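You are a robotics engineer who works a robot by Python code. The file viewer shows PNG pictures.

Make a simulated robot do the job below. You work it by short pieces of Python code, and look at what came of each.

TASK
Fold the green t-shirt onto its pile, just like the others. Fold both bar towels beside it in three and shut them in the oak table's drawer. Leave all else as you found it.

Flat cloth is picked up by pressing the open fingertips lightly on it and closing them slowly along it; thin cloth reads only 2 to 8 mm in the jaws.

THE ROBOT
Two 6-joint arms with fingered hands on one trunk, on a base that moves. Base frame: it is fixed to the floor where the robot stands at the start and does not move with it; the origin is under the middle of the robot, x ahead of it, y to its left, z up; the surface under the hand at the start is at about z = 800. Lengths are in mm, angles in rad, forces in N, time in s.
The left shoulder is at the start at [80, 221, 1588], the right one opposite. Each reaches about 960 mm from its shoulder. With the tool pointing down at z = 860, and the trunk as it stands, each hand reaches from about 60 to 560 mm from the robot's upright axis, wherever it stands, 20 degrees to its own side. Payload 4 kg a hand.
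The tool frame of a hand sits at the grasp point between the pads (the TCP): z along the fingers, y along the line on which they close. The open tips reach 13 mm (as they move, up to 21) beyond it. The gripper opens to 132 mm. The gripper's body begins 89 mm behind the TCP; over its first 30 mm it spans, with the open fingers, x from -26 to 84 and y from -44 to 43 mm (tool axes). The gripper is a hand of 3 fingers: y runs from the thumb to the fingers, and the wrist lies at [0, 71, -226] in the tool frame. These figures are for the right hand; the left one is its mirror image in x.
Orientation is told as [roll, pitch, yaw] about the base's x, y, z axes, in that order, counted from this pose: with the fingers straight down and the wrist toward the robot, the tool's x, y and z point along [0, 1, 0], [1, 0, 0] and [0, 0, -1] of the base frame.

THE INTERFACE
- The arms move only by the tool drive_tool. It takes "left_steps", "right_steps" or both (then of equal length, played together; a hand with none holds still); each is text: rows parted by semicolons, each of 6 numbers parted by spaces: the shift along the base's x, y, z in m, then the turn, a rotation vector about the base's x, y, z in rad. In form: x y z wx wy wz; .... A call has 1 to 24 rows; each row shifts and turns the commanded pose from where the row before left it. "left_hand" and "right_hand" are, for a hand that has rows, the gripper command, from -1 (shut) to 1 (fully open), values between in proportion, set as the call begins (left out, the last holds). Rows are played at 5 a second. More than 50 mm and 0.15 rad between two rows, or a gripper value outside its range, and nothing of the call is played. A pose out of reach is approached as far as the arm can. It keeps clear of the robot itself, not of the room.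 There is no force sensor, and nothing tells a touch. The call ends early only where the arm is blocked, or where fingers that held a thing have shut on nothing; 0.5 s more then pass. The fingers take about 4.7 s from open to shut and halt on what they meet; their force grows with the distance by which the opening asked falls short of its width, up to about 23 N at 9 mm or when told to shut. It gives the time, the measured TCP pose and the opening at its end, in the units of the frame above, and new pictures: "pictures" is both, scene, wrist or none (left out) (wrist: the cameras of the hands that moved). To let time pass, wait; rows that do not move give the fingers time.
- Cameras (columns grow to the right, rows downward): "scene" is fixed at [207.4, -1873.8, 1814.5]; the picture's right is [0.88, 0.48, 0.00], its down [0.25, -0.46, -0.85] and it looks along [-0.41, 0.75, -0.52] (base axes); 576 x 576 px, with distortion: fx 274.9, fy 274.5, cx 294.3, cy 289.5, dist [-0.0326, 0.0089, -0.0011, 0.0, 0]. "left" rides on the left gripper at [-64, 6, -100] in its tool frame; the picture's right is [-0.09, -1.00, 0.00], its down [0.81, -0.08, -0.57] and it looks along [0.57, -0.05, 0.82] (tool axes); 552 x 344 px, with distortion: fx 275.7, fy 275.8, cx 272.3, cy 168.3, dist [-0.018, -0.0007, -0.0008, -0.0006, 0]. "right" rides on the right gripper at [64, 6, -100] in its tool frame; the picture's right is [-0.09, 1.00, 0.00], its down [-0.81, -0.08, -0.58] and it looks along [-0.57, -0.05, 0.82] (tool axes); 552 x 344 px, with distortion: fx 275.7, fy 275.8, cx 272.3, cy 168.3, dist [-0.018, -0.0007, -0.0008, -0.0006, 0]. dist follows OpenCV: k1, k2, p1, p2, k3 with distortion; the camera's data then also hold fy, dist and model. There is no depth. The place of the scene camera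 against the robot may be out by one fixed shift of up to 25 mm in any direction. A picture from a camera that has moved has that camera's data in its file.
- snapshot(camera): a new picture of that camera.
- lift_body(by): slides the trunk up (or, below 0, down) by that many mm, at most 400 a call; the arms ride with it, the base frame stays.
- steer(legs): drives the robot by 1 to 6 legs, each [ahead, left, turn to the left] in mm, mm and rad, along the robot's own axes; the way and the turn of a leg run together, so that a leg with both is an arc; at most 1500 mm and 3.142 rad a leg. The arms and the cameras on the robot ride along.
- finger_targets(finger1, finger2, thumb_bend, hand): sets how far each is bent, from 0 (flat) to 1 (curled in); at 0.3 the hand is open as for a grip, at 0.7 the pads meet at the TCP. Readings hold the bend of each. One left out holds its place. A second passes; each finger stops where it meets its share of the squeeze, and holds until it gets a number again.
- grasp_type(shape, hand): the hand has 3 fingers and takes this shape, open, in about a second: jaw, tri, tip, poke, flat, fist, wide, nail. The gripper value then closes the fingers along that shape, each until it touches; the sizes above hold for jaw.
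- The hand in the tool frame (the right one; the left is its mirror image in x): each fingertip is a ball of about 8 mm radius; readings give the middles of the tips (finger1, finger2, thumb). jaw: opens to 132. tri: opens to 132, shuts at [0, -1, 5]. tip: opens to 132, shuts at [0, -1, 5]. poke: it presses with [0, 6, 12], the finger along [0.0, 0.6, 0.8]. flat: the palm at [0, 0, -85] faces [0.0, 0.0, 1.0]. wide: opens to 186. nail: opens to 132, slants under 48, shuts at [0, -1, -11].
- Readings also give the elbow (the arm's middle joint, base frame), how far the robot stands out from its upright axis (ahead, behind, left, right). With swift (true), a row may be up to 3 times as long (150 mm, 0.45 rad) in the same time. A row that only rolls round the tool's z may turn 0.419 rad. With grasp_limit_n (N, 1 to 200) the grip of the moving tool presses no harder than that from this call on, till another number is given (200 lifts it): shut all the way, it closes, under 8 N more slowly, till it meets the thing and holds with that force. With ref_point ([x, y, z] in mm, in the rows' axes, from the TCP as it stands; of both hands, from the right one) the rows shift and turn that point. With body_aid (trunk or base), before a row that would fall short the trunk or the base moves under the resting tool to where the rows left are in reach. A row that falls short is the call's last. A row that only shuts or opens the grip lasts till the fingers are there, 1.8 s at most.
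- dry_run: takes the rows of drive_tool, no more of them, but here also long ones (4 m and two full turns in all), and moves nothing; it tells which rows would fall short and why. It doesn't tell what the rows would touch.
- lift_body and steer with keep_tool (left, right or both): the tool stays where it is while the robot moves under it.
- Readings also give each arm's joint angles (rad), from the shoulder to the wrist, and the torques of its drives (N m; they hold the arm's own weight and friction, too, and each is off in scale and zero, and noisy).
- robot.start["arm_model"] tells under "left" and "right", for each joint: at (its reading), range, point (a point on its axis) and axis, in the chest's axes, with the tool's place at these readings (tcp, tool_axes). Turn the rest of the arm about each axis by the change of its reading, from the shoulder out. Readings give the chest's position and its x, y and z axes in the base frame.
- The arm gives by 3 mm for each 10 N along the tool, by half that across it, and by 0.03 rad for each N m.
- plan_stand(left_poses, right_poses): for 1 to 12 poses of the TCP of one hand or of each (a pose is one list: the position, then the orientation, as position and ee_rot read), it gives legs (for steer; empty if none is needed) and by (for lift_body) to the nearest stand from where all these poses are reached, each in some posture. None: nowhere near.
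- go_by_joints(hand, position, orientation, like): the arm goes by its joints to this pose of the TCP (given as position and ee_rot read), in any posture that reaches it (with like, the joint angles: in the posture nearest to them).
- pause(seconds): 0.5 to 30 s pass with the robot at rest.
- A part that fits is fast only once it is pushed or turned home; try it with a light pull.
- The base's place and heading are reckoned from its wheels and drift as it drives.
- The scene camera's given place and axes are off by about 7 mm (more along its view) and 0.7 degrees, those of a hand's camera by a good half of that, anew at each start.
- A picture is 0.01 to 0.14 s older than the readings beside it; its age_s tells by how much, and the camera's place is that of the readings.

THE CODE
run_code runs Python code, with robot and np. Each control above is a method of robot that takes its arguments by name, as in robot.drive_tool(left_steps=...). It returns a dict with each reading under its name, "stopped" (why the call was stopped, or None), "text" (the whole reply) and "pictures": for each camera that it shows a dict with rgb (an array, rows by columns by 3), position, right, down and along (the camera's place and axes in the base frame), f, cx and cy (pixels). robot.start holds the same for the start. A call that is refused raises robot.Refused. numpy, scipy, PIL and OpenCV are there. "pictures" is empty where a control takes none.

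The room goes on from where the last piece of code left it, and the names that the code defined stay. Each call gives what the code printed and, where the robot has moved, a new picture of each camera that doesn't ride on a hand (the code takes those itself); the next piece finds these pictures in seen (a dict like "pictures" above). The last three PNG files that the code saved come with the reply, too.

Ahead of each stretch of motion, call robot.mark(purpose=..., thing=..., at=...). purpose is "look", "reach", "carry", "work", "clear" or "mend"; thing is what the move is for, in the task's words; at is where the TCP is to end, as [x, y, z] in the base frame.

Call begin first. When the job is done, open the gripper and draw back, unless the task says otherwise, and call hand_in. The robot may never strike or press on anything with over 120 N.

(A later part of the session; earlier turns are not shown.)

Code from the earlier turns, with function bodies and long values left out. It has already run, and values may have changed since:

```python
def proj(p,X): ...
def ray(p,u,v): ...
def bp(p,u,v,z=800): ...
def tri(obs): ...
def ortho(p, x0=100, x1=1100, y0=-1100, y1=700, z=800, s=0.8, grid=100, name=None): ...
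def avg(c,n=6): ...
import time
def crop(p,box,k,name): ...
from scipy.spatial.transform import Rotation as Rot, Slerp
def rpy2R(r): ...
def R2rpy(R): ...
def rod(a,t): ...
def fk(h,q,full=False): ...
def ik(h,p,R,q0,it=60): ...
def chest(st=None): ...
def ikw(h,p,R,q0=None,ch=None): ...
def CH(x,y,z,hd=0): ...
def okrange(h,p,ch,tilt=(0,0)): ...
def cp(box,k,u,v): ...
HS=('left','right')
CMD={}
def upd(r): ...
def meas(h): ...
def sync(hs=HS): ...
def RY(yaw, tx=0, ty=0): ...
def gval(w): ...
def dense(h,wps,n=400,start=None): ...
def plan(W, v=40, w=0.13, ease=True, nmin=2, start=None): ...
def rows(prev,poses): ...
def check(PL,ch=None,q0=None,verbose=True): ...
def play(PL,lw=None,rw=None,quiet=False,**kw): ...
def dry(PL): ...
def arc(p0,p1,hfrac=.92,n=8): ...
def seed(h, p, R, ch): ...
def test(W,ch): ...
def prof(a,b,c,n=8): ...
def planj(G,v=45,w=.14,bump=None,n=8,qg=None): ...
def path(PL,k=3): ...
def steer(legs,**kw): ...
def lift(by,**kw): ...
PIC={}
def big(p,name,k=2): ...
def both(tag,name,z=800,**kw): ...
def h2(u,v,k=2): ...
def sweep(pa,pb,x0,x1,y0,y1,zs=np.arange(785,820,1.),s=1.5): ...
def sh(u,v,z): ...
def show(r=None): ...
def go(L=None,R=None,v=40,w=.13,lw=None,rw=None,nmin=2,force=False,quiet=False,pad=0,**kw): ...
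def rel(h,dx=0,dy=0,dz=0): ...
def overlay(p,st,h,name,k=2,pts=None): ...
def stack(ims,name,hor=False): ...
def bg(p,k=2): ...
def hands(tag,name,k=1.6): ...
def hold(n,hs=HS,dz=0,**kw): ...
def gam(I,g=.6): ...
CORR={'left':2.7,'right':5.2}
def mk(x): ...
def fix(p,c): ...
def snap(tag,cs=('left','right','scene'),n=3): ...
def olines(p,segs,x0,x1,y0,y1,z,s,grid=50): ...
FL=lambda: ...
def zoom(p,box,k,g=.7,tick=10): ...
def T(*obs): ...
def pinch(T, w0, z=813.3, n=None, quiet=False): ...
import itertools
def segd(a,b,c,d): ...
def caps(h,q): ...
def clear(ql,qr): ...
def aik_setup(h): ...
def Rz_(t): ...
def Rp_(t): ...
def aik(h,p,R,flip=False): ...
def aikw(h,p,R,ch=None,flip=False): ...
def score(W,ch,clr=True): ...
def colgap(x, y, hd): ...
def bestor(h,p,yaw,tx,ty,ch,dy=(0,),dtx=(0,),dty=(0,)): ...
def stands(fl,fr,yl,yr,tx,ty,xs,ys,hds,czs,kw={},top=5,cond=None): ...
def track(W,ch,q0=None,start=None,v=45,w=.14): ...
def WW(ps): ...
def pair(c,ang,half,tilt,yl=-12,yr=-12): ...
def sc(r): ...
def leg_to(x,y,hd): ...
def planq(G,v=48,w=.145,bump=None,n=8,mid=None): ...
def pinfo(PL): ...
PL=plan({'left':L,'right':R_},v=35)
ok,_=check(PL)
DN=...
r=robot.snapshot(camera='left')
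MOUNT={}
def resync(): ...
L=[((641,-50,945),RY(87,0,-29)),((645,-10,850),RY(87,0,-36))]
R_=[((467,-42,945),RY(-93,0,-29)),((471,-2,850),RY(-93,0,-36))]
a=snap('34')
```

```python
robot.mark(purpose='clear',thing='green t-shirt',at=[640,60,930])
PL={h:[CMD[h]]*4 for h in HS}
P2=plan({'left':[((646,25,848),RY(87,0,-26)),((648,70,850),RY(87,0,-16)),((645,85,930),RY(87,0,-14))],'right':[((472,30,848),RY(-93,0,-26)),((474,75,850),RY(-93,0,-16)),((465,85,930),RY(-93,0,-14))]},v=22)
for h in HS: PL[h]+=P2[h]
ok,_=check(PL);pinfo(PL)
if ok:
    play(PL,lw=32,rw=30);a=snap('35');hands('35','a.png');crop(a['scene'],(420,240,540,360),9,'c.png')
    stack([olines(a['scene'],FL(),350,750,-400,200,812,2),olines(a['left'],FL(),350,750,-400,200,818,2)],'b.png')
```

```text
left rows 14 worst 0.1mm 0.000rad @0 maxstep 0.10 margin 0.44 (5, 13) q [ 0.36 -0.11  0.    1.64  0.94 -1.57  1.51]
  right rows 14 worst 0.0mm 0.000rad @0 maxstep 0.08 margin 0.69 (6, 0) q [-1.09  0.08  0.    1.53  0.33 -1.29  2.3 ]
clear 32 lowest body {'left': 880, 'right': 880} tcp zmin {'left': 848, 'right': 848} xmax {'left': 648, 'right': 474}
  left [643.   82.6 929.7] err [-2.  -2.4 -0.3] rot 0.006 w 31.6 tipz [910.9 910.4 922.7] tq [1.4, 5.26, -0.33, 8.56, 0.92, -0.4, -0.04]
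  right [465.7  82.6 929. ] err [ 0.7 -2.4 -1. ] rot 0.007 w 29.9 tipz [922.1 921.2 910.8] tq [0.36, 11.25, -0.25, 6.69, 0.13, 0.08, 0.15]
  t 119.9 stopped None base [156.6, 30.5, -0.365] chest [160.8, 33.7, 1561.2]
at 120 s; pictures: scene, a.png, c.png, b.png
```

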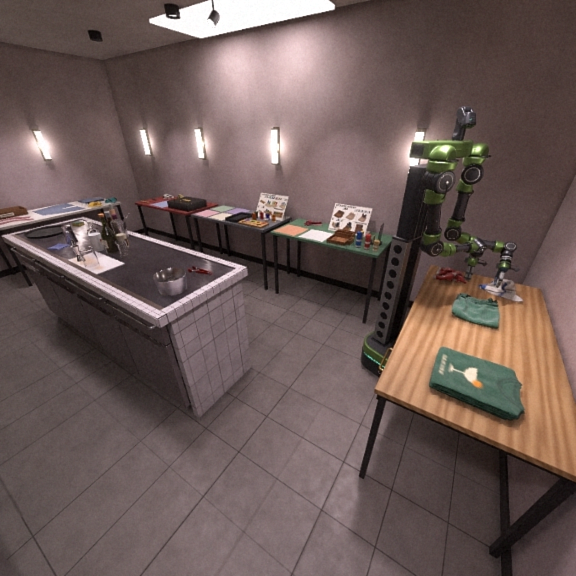

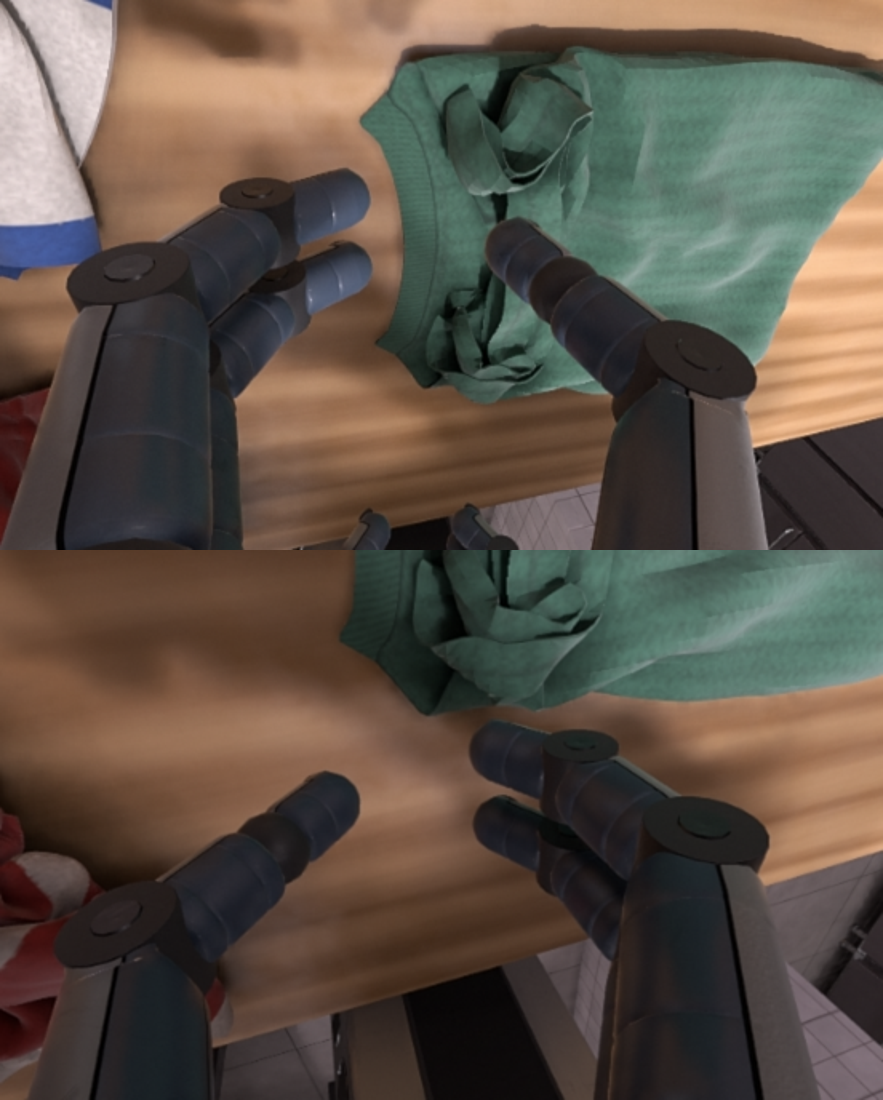

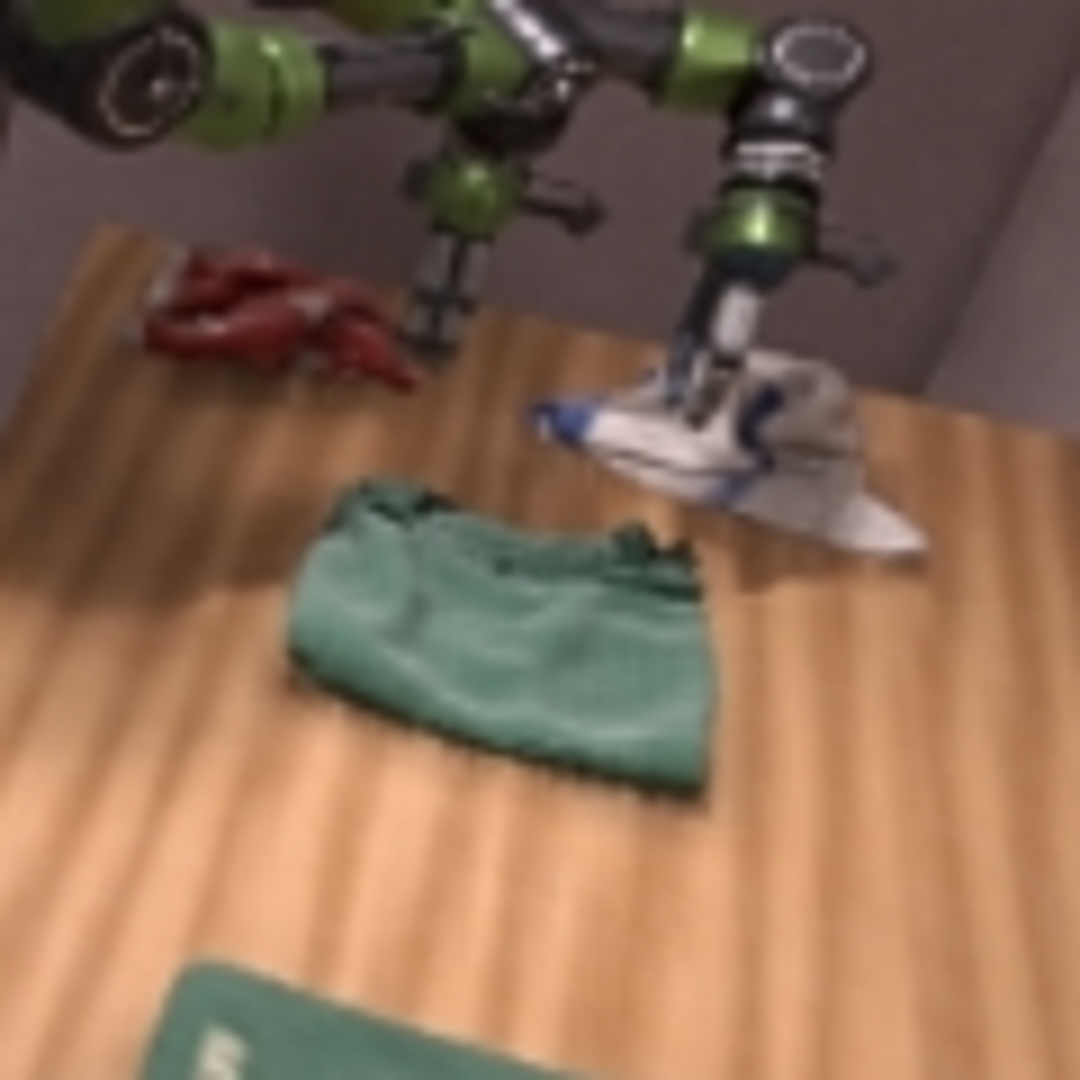

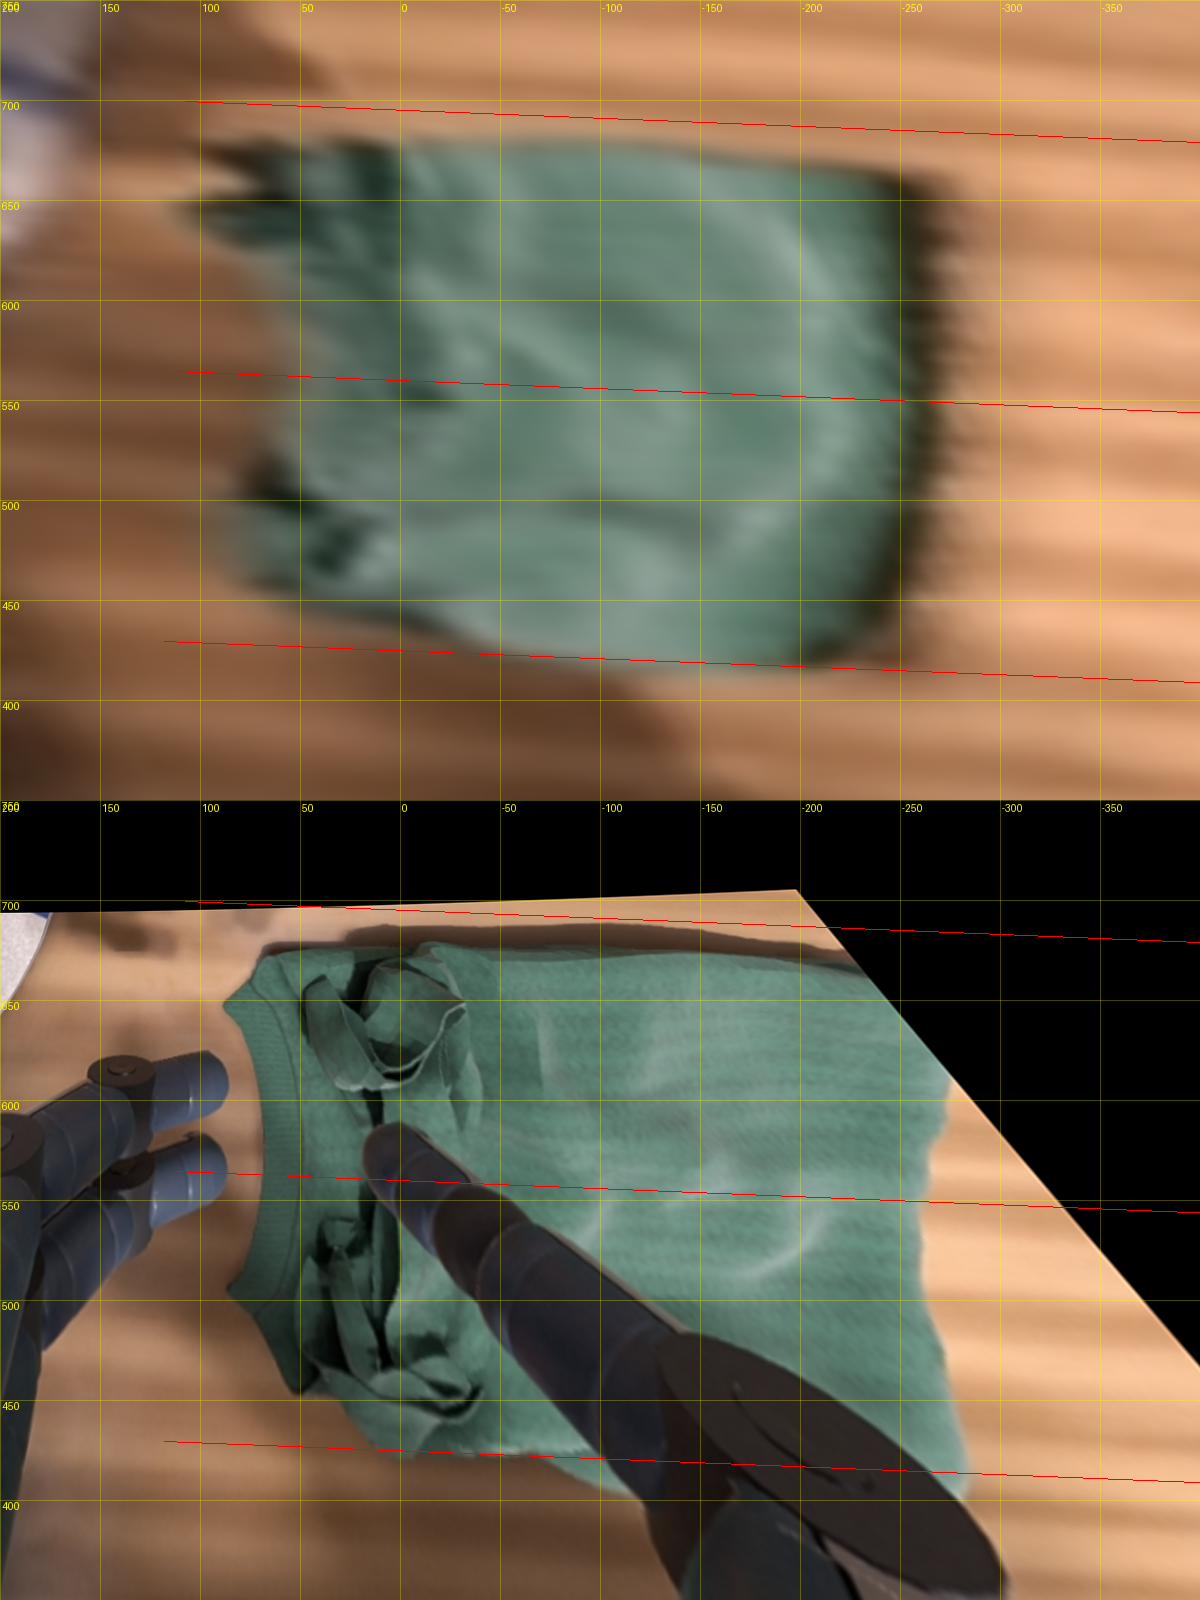

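```python
a=snap('35',n=8)
stack([zoom(a['left'],(220,10,420,270),5,.65),zoom(a['right'],(200,0,400,130),5,.55)],'a.png',True)
print(T(('35','left',336,231),('35','right',375,42)))
```

```text
(array([479.31, -22.85, 840.98]), [array([0.4, 0.1]), array([-0.7,  0.1])])
at 120 s; pictures: a.png
```

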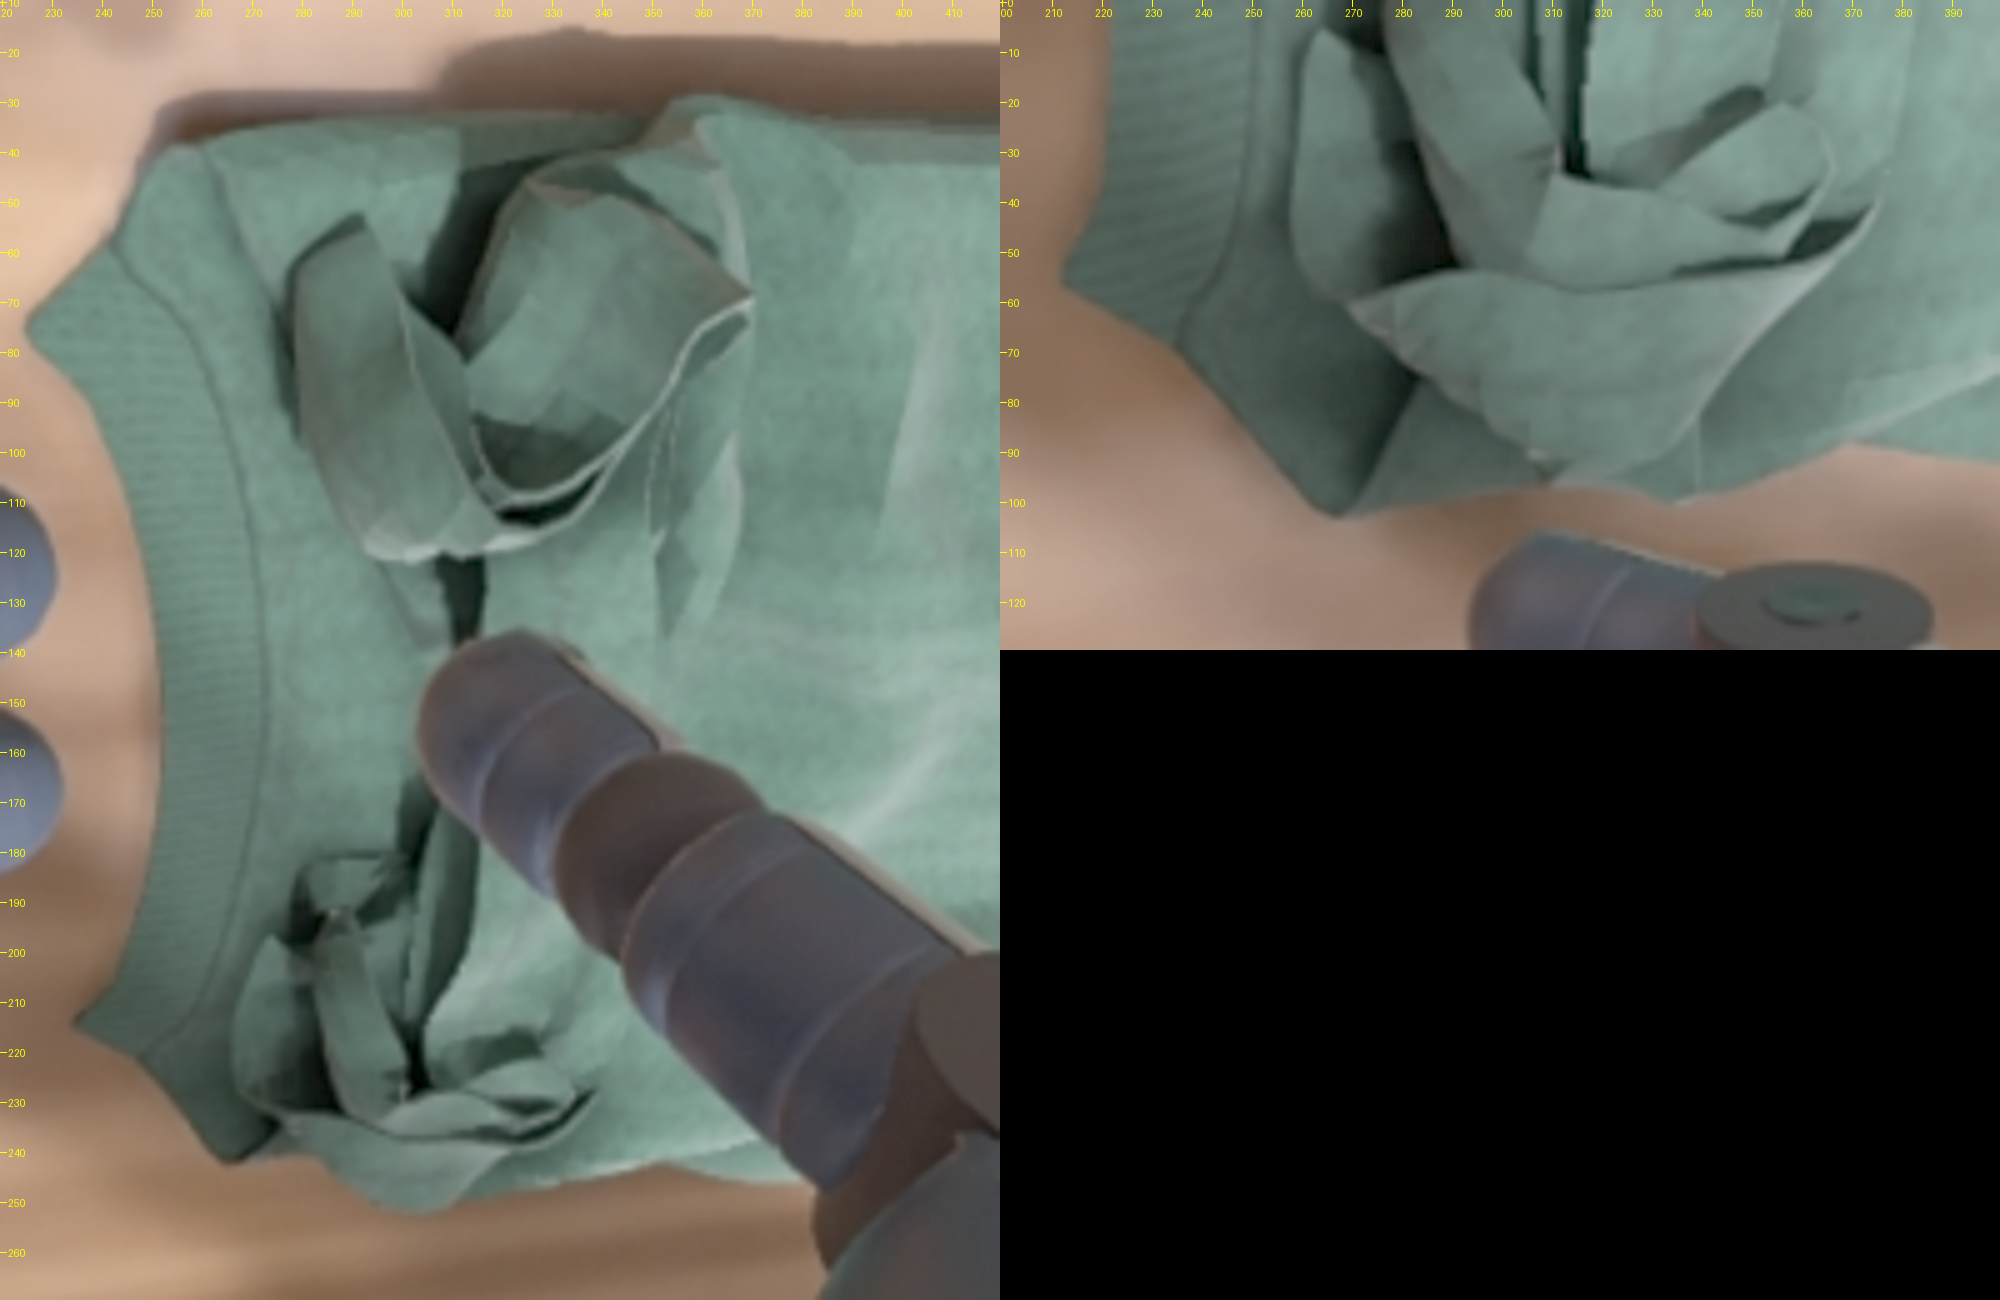

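```python
robot.mark(purpose='mend',thing='green t-shirt',at=[640,95,838])
mk_=lambda x,yaw:[((x,10,905),RY(yaw,0,2)),((x,-36,872),RY(yaw,0,13)),((x,-38,843),RY(yaw,0,15)),((x,0,841),RY(yaw,0,15)),((x+1,50,838),RY(yaw,0,15)),((x+2,92,838),RY(yaw,0,13)),((x,105,885),RY(yaw,0,5)),((x-3,85,935),RY(yaw,0,-8))]
PL=plan({'left':mk_(642,87),'right':mk_(476,-93)},v=26);ok,_=check(PL);pinfo(PL)
```

```text
left rows 18 worst 0.0mm 0.000rad @3 maxstep 0.13 margin 0.46 (5, 17) q [ 0.29 -0.13  0.    1.71  0.83 -1.55  1.59]
  right rows 18 worst 0.0mm 0.000rad @3 maxstep 0.18 margin 0.71 (5, 5) q [-1.03  0.05  0.    1.57  0.43 -1.26  2.22]
clear 35 lowest body {'left': 890, 'right': 891} tcp zmin {'left': 838, 'right': 838} xmax {'left': 645, 'right': 478}
at 120 s; pictures: none, as the robot has not moved
```

```python
play(PL,lw=44,rw=44);a=snap('36');hands('36','a.png');crop(a['scene'],(420,240,540,360),9,'c.png')
stack([olines(a['scene'],FL(),350,750,-400,200,812,2),olines(a['left'],FL(),350,750,-400,200,818,2)],'b.png')
```

```text
left [636.7  82.6 934.9] err [-2.3 -2.4 -0.1] rot 0.003 w 43.5 tipz [916.7 917.4 927.1] tq [0.5, 4.79, -0.07, 9.37, 0.68, -0.16, 0.03]
  right [473.7  82.8 934.5] err [ 0.7 -2.2 -0.5] rot 0.004 w 44.4 tipz [925.9 925.6 918.4] tq [0.02, 11.04, -0.12, 7.03, 0.19, 0.14, 0.11]
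  t 124.1 stopped None base [156.6, 30.5, -0.365] chest [160.8, 33.5, 1561.2]
at 124 s; pictures: scene, a.png, c.png, b.png
```

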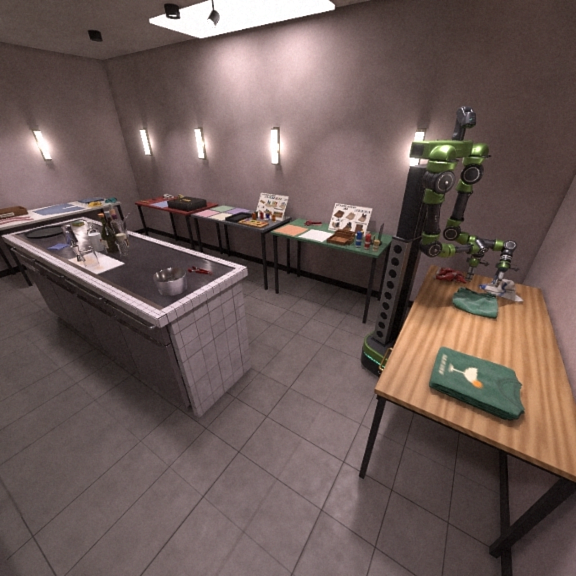

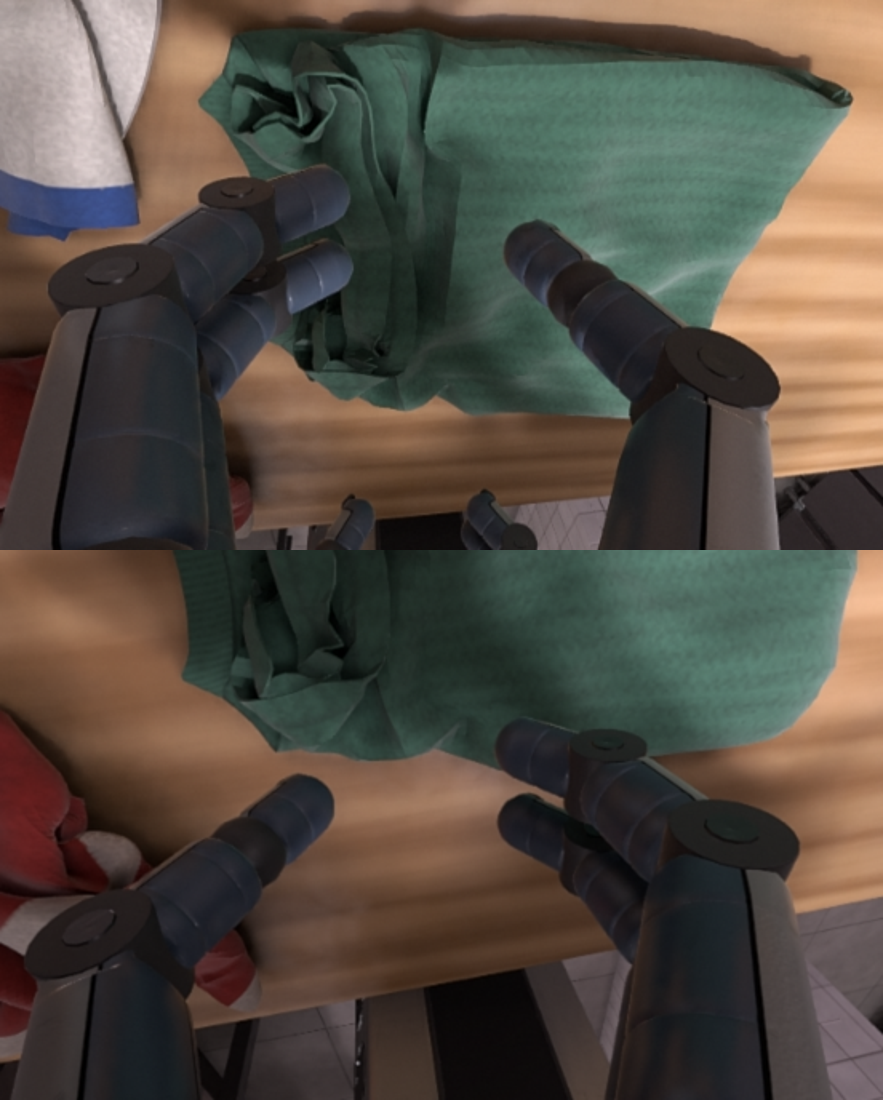

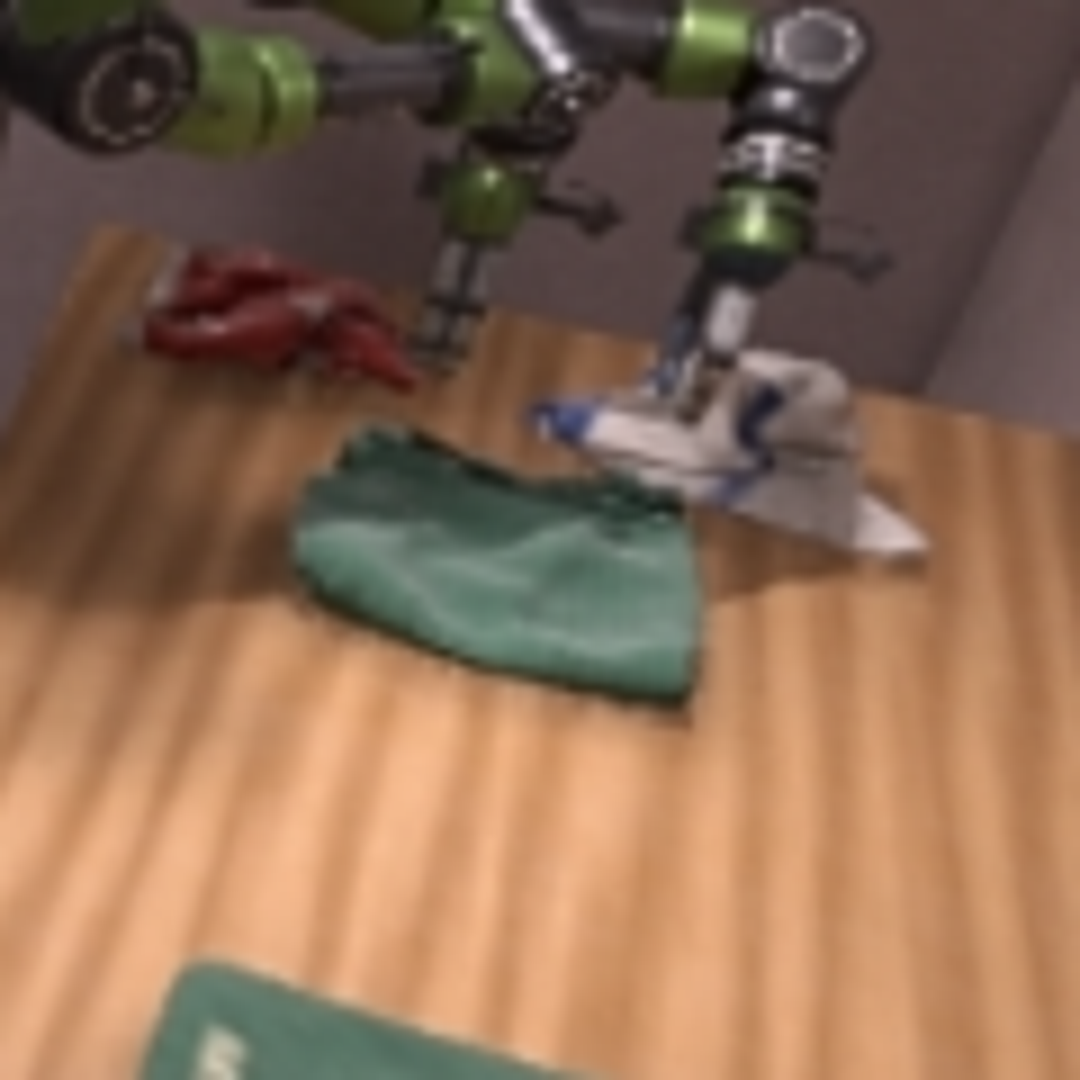

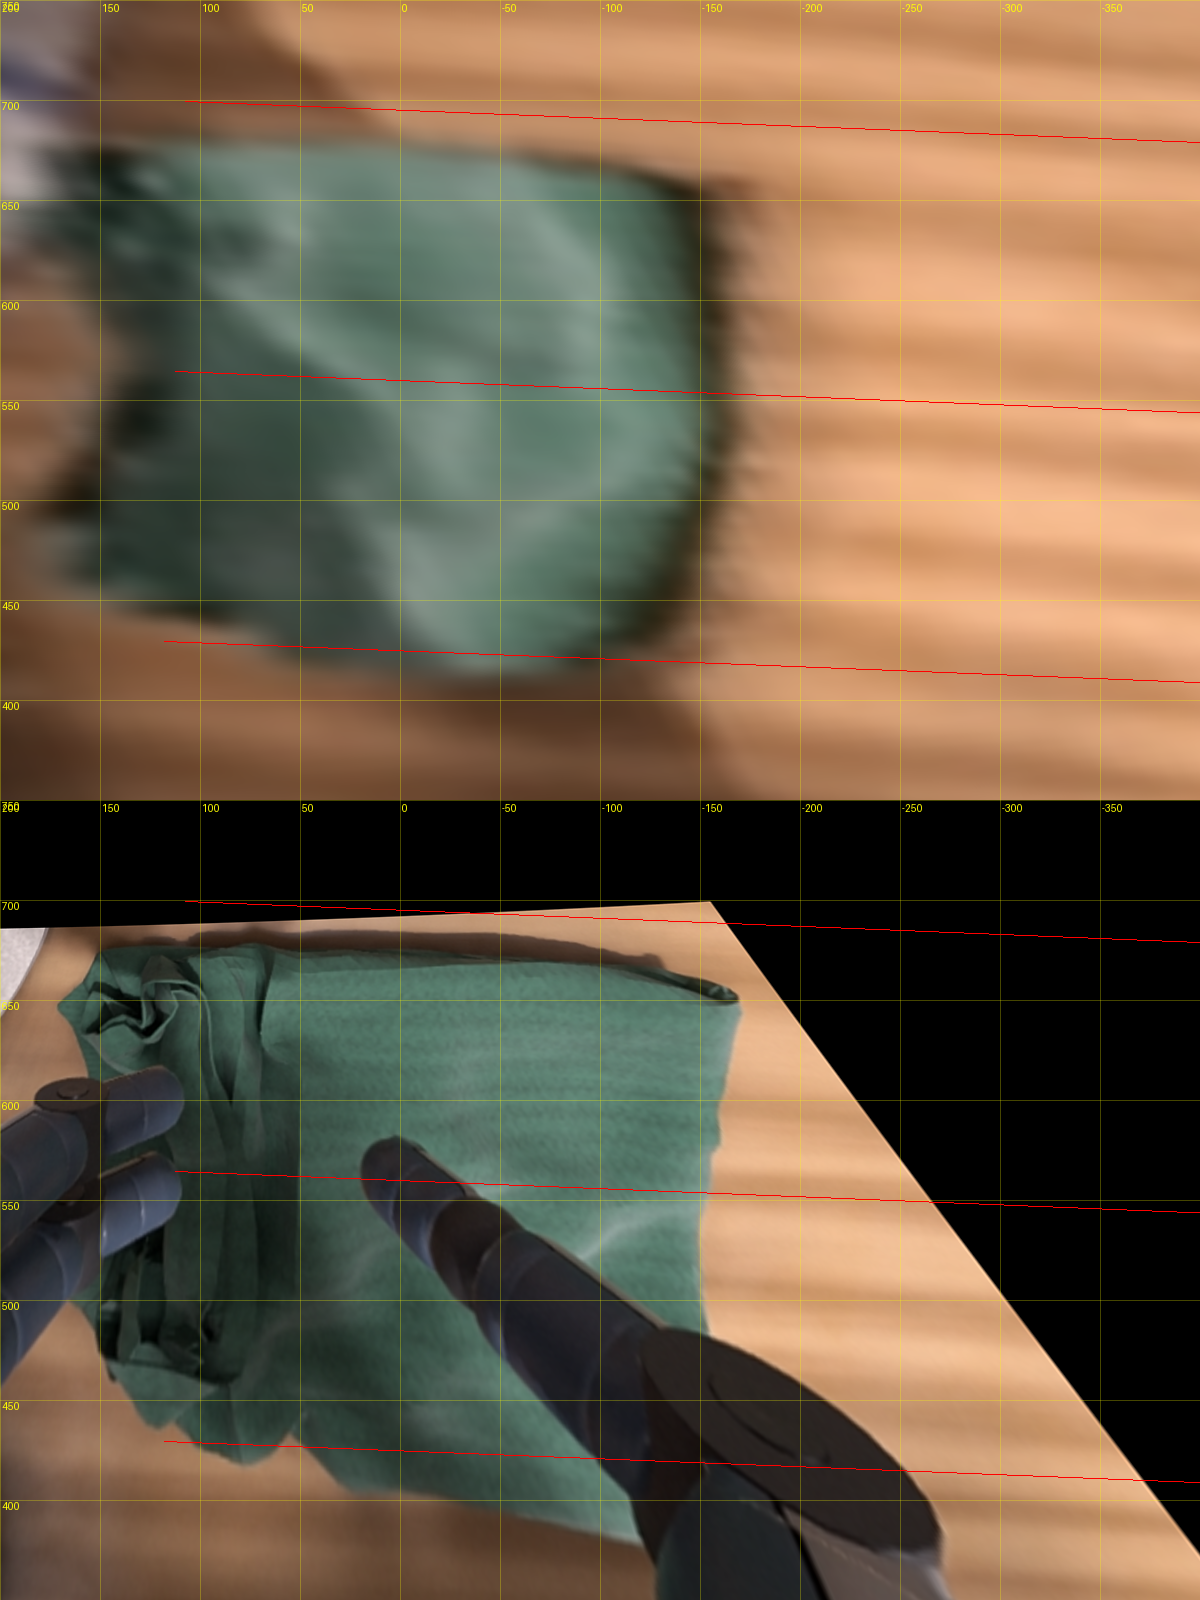

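```python
yl,yr=-15,-12
def PKp(c0,a0):
    x,y=c0
    return WW([pair((x,y,826),a0,95,-10,yl,yr),pair((x,y+10,930),a0+4,95,18,yl,yr),pair((x+20,y+10,1080),a0+22,95,50,yl,yr),pair((x+70,y,1215),-48,95,72,yl,yr)])
out=[]
for x,y,hd,cz in itertools.product((80,120,160),(-120,-60,0,60),(-21,-30,-40),(1520,1561,1585)):
    if colgap(x,y,np.radians(hd))<30: continue
    r=track(PKp((540,-130),-98),CH(x,y,cz,np.radians(hd)));out.append((round(min(r[0],r[2]/150),2),x,y,hd,cz,r[:4]))
for o in sorted(out,key=lambda t:-t[0])[:12]: print(o)
```

```text
(0.13, 120, 60, -40, 1561, (0.13, 0.62, 28, ('left', 12, [0.19, -0.27, 0.0, 2.43, 0.02, -1.57, -0.48])))
(0.13, 160, 0, -30, 1585, (0.13, 0.66, 25, ('left', 12, [0.09, -0.38, 0.0, 2.44, 0.06, -1.46, -0.55])))
(0.13, 160, 60, -30, 1561, (0.13, 0.49, 29, ('right', 9, [-0.99, -0.11, 0.0, 2.15, -0.34, -1.88, 1.63])))
(0.11, 120, 0, -30, 1561, (0.12, 0.67, 17, ('right', 9, [-1.08, 0.06, 0.0, 1.97, -0.35, -1.89, 1.72])))
(0.11, 120, 0, -30, 1585, (0.14, 0.5, 17, ('left', 0, [-0.36, 0.41, 0.0, 0.71, -0.63, -1.55, -0.92])))
(0.1, 80, 60, -40, 1520, (0.1, 0.56, 19, ('right', 9, [-1.01, 0.2, 0.0, 1.91, -0.31, -1.9, 1.48])))
(0.1, 80, 60, -40, 1561, (0.1, 0.44, 22, ('left', 0, [-0.19, 0.5, 0.0, 0.65, -0.63, -1.57, -0.93])))
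(0.1, 120, 60, -40, 1585, (0.1, 0.44, 28, ('left', 0, [-0.26, 0.45, 0.0, 0.66, -0.6, -1.57, -0.85])))
(0.07, 120, 0, -40, 1561, (0.08, 0.36, 11, ('left', 12, [0.44, -0.34, 0.0, 2.48, 0.15, -1.57, -0.68])))
(0.07, 120, 0, -40, 1585, (0.13, 0.51, 10, ('left', 12, [0.44, -0.37, 0.0, 2.43, 0.15, -1.48, -0.7])))
(0.07, 160, 0, -30, 1561, (0.07, 0.44, 26, ('left', 12, [0.09, -0.35, 0.0, 2.49, 0.06, -1.55, -0.54])))
(0.06, 80, 0, -30, 1561, (0.13, 0.48, 9, ('left', 0, [-0.3, 0.47, 0.0, 0.69, -0.66, -1.55, -0.99])))
at 124 s; pictures: none, as the robot has not moved
```

```python
for yl,yr in [(-15,-12),(-10,-10),(-20,-12),(-20,-18),(-8,-14)]:
    print(yl,yr,track(PKp((540,-130),-98),chest())[:4])
yl,yr=-15,-12
G=pair((540,-135,925),-98,97,0,yl,yr)
PL=planq({'left':G[0],'right':G[1]},w=.2);ok,_=check(PL);pinfo(PL);path(PL)
```

```text
-15 -12 (0.03, 0.43, 29, ('left', 0, [-0.6, 0.55, 0.0, 0.56, -0.6, -1.58, -0.85]))
-10 -10 (-0.01, 0.47, 999, ('left', 0, [-0.59, 0.59, 0.0, 0.49, -0.56, -1.59, -0.77]))
-20 -12 (0.07, 0.4, 32, ('left', 0, [-0.6, 0.52, 0.0, 0.62, -0.63, -1.56, -0.92]))
-20 -18 (0.07, 0.4, 35, ('left', 0, [-0.6, 0.52, 0.0, 0.62, -0.63, -1.56, -0.92]))
-8 -14 (-0.02, 0.49, 999, ('left', 0, [-0.59, 0.6, 0.0, 0.46, -0.55, -1.59, -0.74]))
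  left rows 21 worst 0.0mm 0.000rad @2 maxstep 0.14 margin 0.20 (5, 20) q [-0.59  0.41  0.    1.02 -0.6  -1.81 -1.04]
  right rows 21 worst 0.0mm 0.000rad @0 maxstep 0.03 margin 0.69 (5, 20) q [-0.41 -0.3   0.    1.86  0.66 -1.32  1.87]
clear 33 lowest body {'left': 944, 'right': 983} tcp zmin {'left': 904, 'right': 922} xmax {'left': 725, 'right': 479}
left [(644, 85, 932), (682, 72, 914), (714, 35, 907), (725, -18, 905), (715, -72, 904), (687, -116, 906), (650, -143, 917)]
right [(474, 80, 934), (478, 45, 930), (479, 8, 926), (476, -26, 924), (470, -58, 922), (460, -87, 922), (449, -113, 924)]
at 124 s; pictures: none, as the robot has not moved
```

```python
yl,yr=-18,-15
G=pair((540,-135,925),-98,97,0,yl,yr)
robot.mark(purpose='reach',thing='green t-shirt',at=[636,-148,825])
PL=planq({'left':G[0],'right':G[1]},w=.2);ok,_=check(PL)
if ok:
    play(PL,lw=50,rw=50,swift=True);a=snap('37',n=6);hands('37','a.png');crop(a['scene'],(420,240,540,360),9,'c.png')
    stack([olines(a[h],FL(),350,750,-300,200,815,2) for h in HS],'b.png')
```

```text
left rows 21 worst 0.0mm 0.000rad @2 maxstep 0.14 margin 0.22 (5, 20) q [-0.6   0.4   0.    1.04 -0.61 -1.79 -1.09]
  right rows 21 worst 0.0mm 0.000rad @0 maxstep 0.03 margin 0.70 (3, 20) q [-0.42 -0.31  0.    1.86  0.65 -1.28  1.92]
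  left [ 633.9 -150.4  925.3] err [-2.16 -1.9   0.3 ] rot 0.003 w 49.8 tipz [912.2 912.3 912.6] tq [0.91, 11.6, -0.23, 8.54, -0.66, -0.55, -0.06]
  right [ 444.  -123.7  923.8] err [ 0.06 -2.2  -1.2 ] rot 0.007 w 50.0 tipz [911.  910.8 912.1] tq [0.52, 3.07, 0.02, 6.94, 0.45, 0.19, 0.1]
  t 129.6 stopped None base [156.6, 30.5, -0.365] chest [160.6, 31.5, 1561.2]
at 130 s; pictures: scene, a.png, c.png, b.png
```

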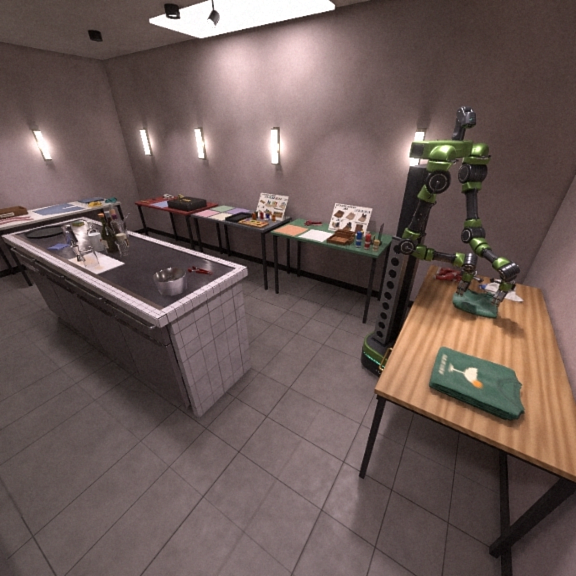

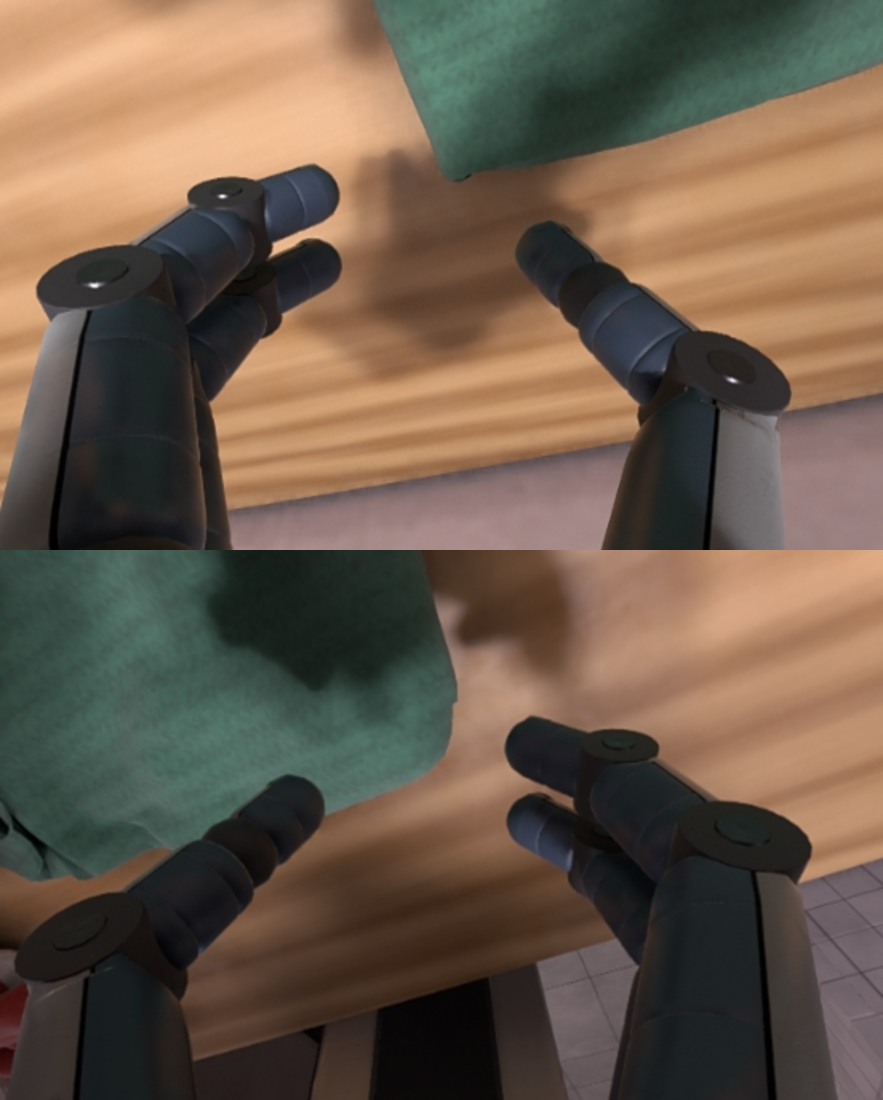

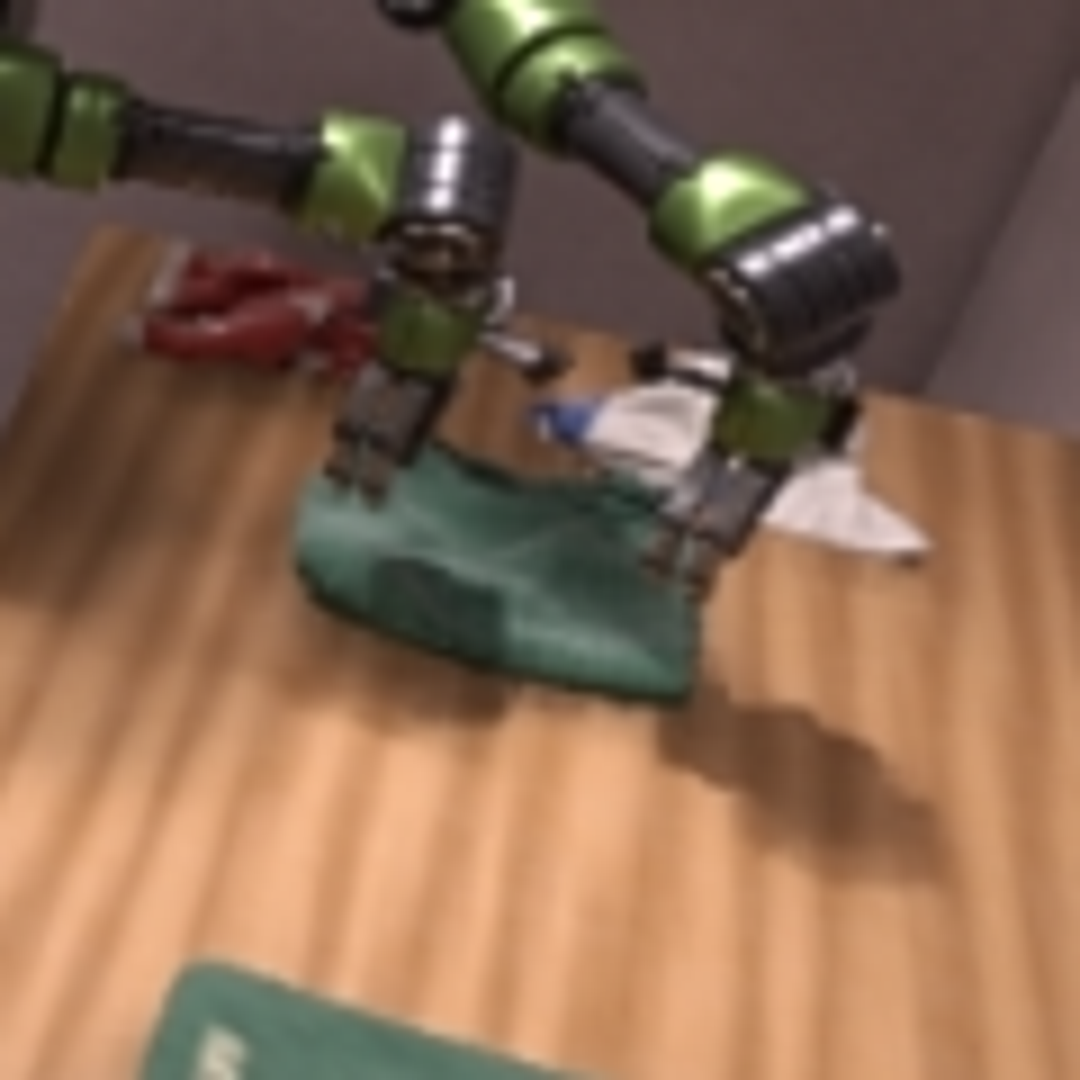

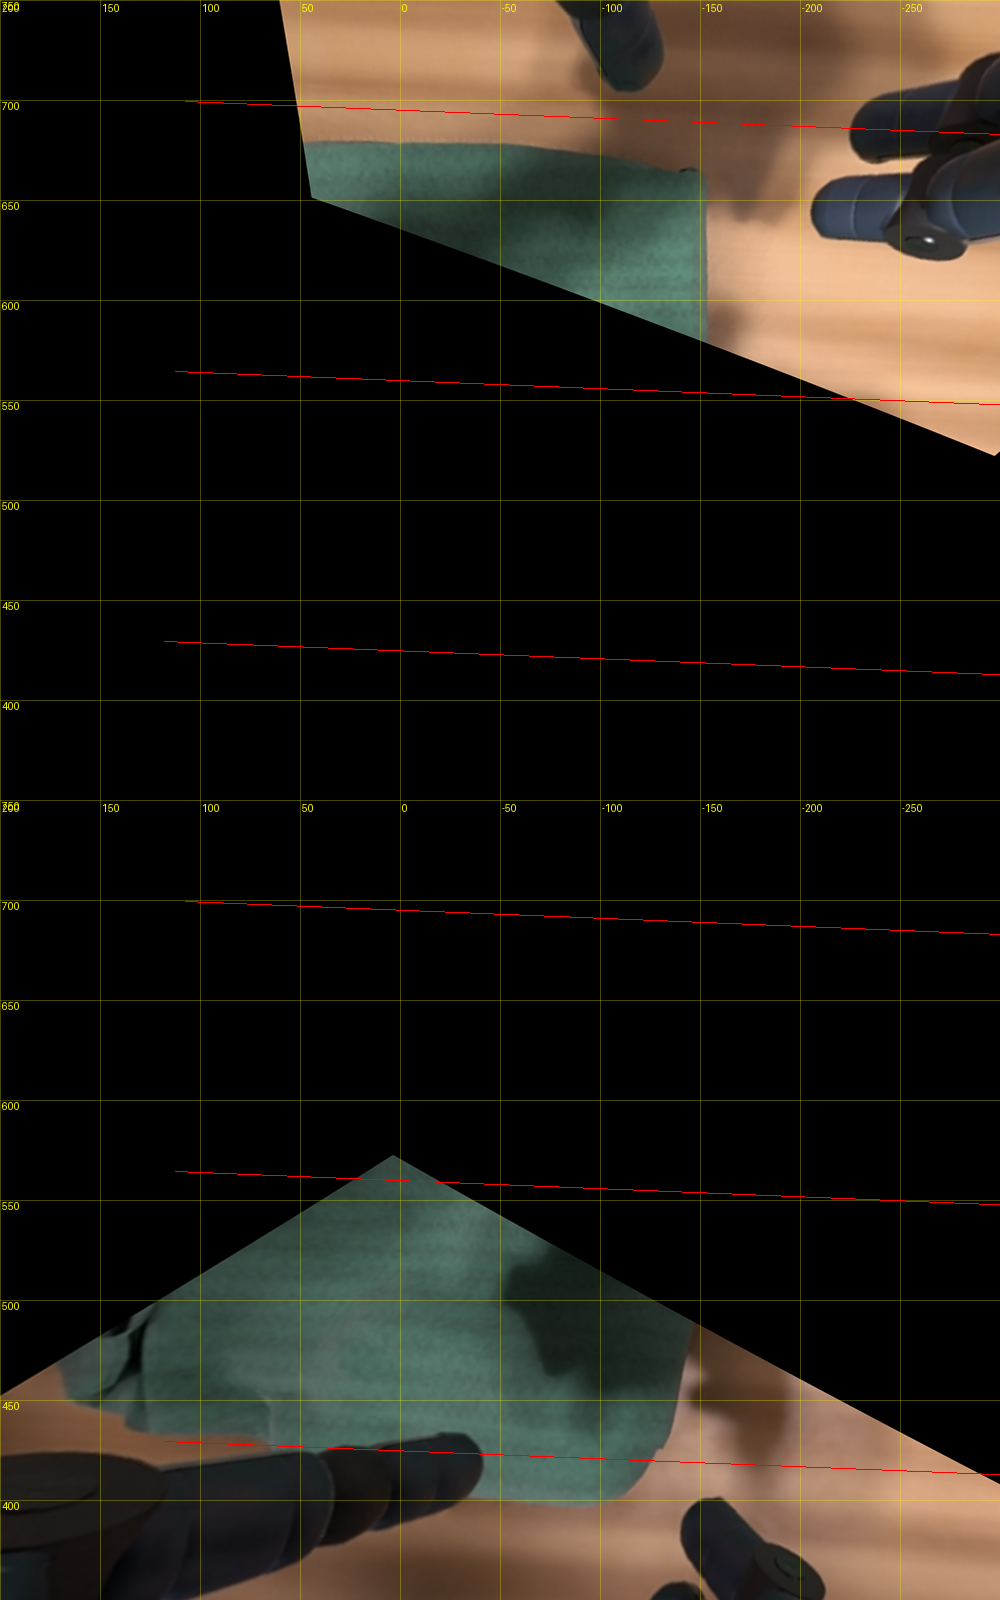

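```python
show();sync()
def RT(yaw,tilt): return Rz_(np.radians(yaw))@RY(0,tilt)
robot.mark(purpose='reach',thing='green t-shirt',at=[628,-141,819])
L=[((628,-141,870),RT(-115,-7)),((628,-141,835),RT(-115,-9)),((628,-141,819.5),RT(-115,-9))]
R_=[((444,-125,875),RT(-112,-7)),((444,-125,838),RT(-112,-10)),((444,-125,820.5),RT(-112,-10))]
PL=plan({'left':L,'right':R_},v=16);ok,_=check(PL);pinfo(PL)
if ok:
    play(PL);a=snap('38');hands('38','a.png');crop(a['scene'],(420,240,540,360),9,'c.png')
```

```text
left [ 633.9 -150.4  925.3] err [-2.16 -1.9   0.3 ] rot 0.003 w 49.8 tipz [912.2 912.3 912.6] tq [0.91, 11.6, -0.23, 8.54, -0.66, -0.55, -0.06]
  right [ 444.  -123.7  923.8] err [ 0.06 -2.2  -1.2 ] rot 0.007 w 50.0 tipz [911.  910.8 912.1] tq [0.52, 3.07, 0.02, 6.94, 0.45, 0.19, 0.1]
  t 129.6 stopped None base [156.6, 30.5, -0.365] chest [160.6, 31.5, 1561.2]
  left rows 9 worst 25.9mm 0.019rad @8 maxstep 0.35 margin 0.00 (3, 6) q [-0.65  0.76  0.    0.03 -0.67 -1.4  -0.65]
  right rows 9 worst 0.0mm 0.000rad @3 maxstep 0.08 margin 0.72 (3, 0) q [-0.27 -0.24  0.    1.45  0.95 -1.13  1.45]
clear 34 lowest body {'left': 894, 'right': 877} tcp zmin {'left': 820, 'right': 820} xmax {'left': 633, 'right': 444}
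at 130 s; pictures: none, as the robot has not moved
```

```python
lift(-50)
L=[((628,-141,838),RT(-115,-8)),((628,-141,819.5),RT(-115,-9))]
R_=[((444,-125,840),RT(-112,-9)),((444,-125,820.5),RT(-112,-10))]
PL=plan({'left':L,'right':R_},v=12,w=.1);ok,_=check(PL);pinfo(PL)
if ok:
    play(PL);a=snap('38');hands('38','a.png');crop(a['scene'],(420,240,540,360),9,'c.png')
```

```text
left [ 633.6 -150.4  875.5] err [0. 0. 0.] rot 0.000 w 49.8 tipz [862.4 862.5 862.8] tq [1.0, 11.97, -0.19, 8.1, -0.51, -0.51, 0.04]
  right [ 443.9 -123.4  874.4] err [0. 0. 0.] rot 0.000 w 50.0 tipz [861.6 861.4 862.7] tq [0.64, 4.13, -0.34, 7.21, 0.48, 0.26, 0.05]
  t 130.9 stopped None base [156.6, 30.5, -0.365] chest [160.3, 31.6, 1511.3]
  left rows 6 worst 0.0mm 0.000rad @4 maxstep 0.13 margin 0.22 (5, 0) q [-0.65  0.57  0.    0.55 -0.68 -1.66 -0.85]
  right rows 6 worst 0.0mm 0.000rad @2 maxstep 0.08 margin 0.72 (3, 0) q [-0.27 -0.3   0.    1.65  0.9  -1.21  1.58]
clear 35 lowest body {'left': 876, 'right': 877} tcp zmin {'left': 820, 'right': 820} xmax {'left': 632, 'right': 444}
  left [ 628.  -141.3  819.6] err [ 0.  -0.3  0.1] rot 0.005 w 50.0 tipz [801.3 801.4 812.3] tq [0.98, 12.06, -0.15, 6.97, -0.3, -0.53, 0.02]
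  right [ 444.3 -125.4  820.7] err [ 0.3 -0.4  0.2] rot 0.003 w 50.5 tipz [802.3 801.8 814.4] tq [0.31, 2.04, -0.3, 6.08, 0.25, 0.06, 0.15]
  t 132.7 stopped None base [156.6, 30.6, -0.365] chest [160.3, 31.3, 1511.4]
at 133 s; pictures: scene, a.png, c.png
```

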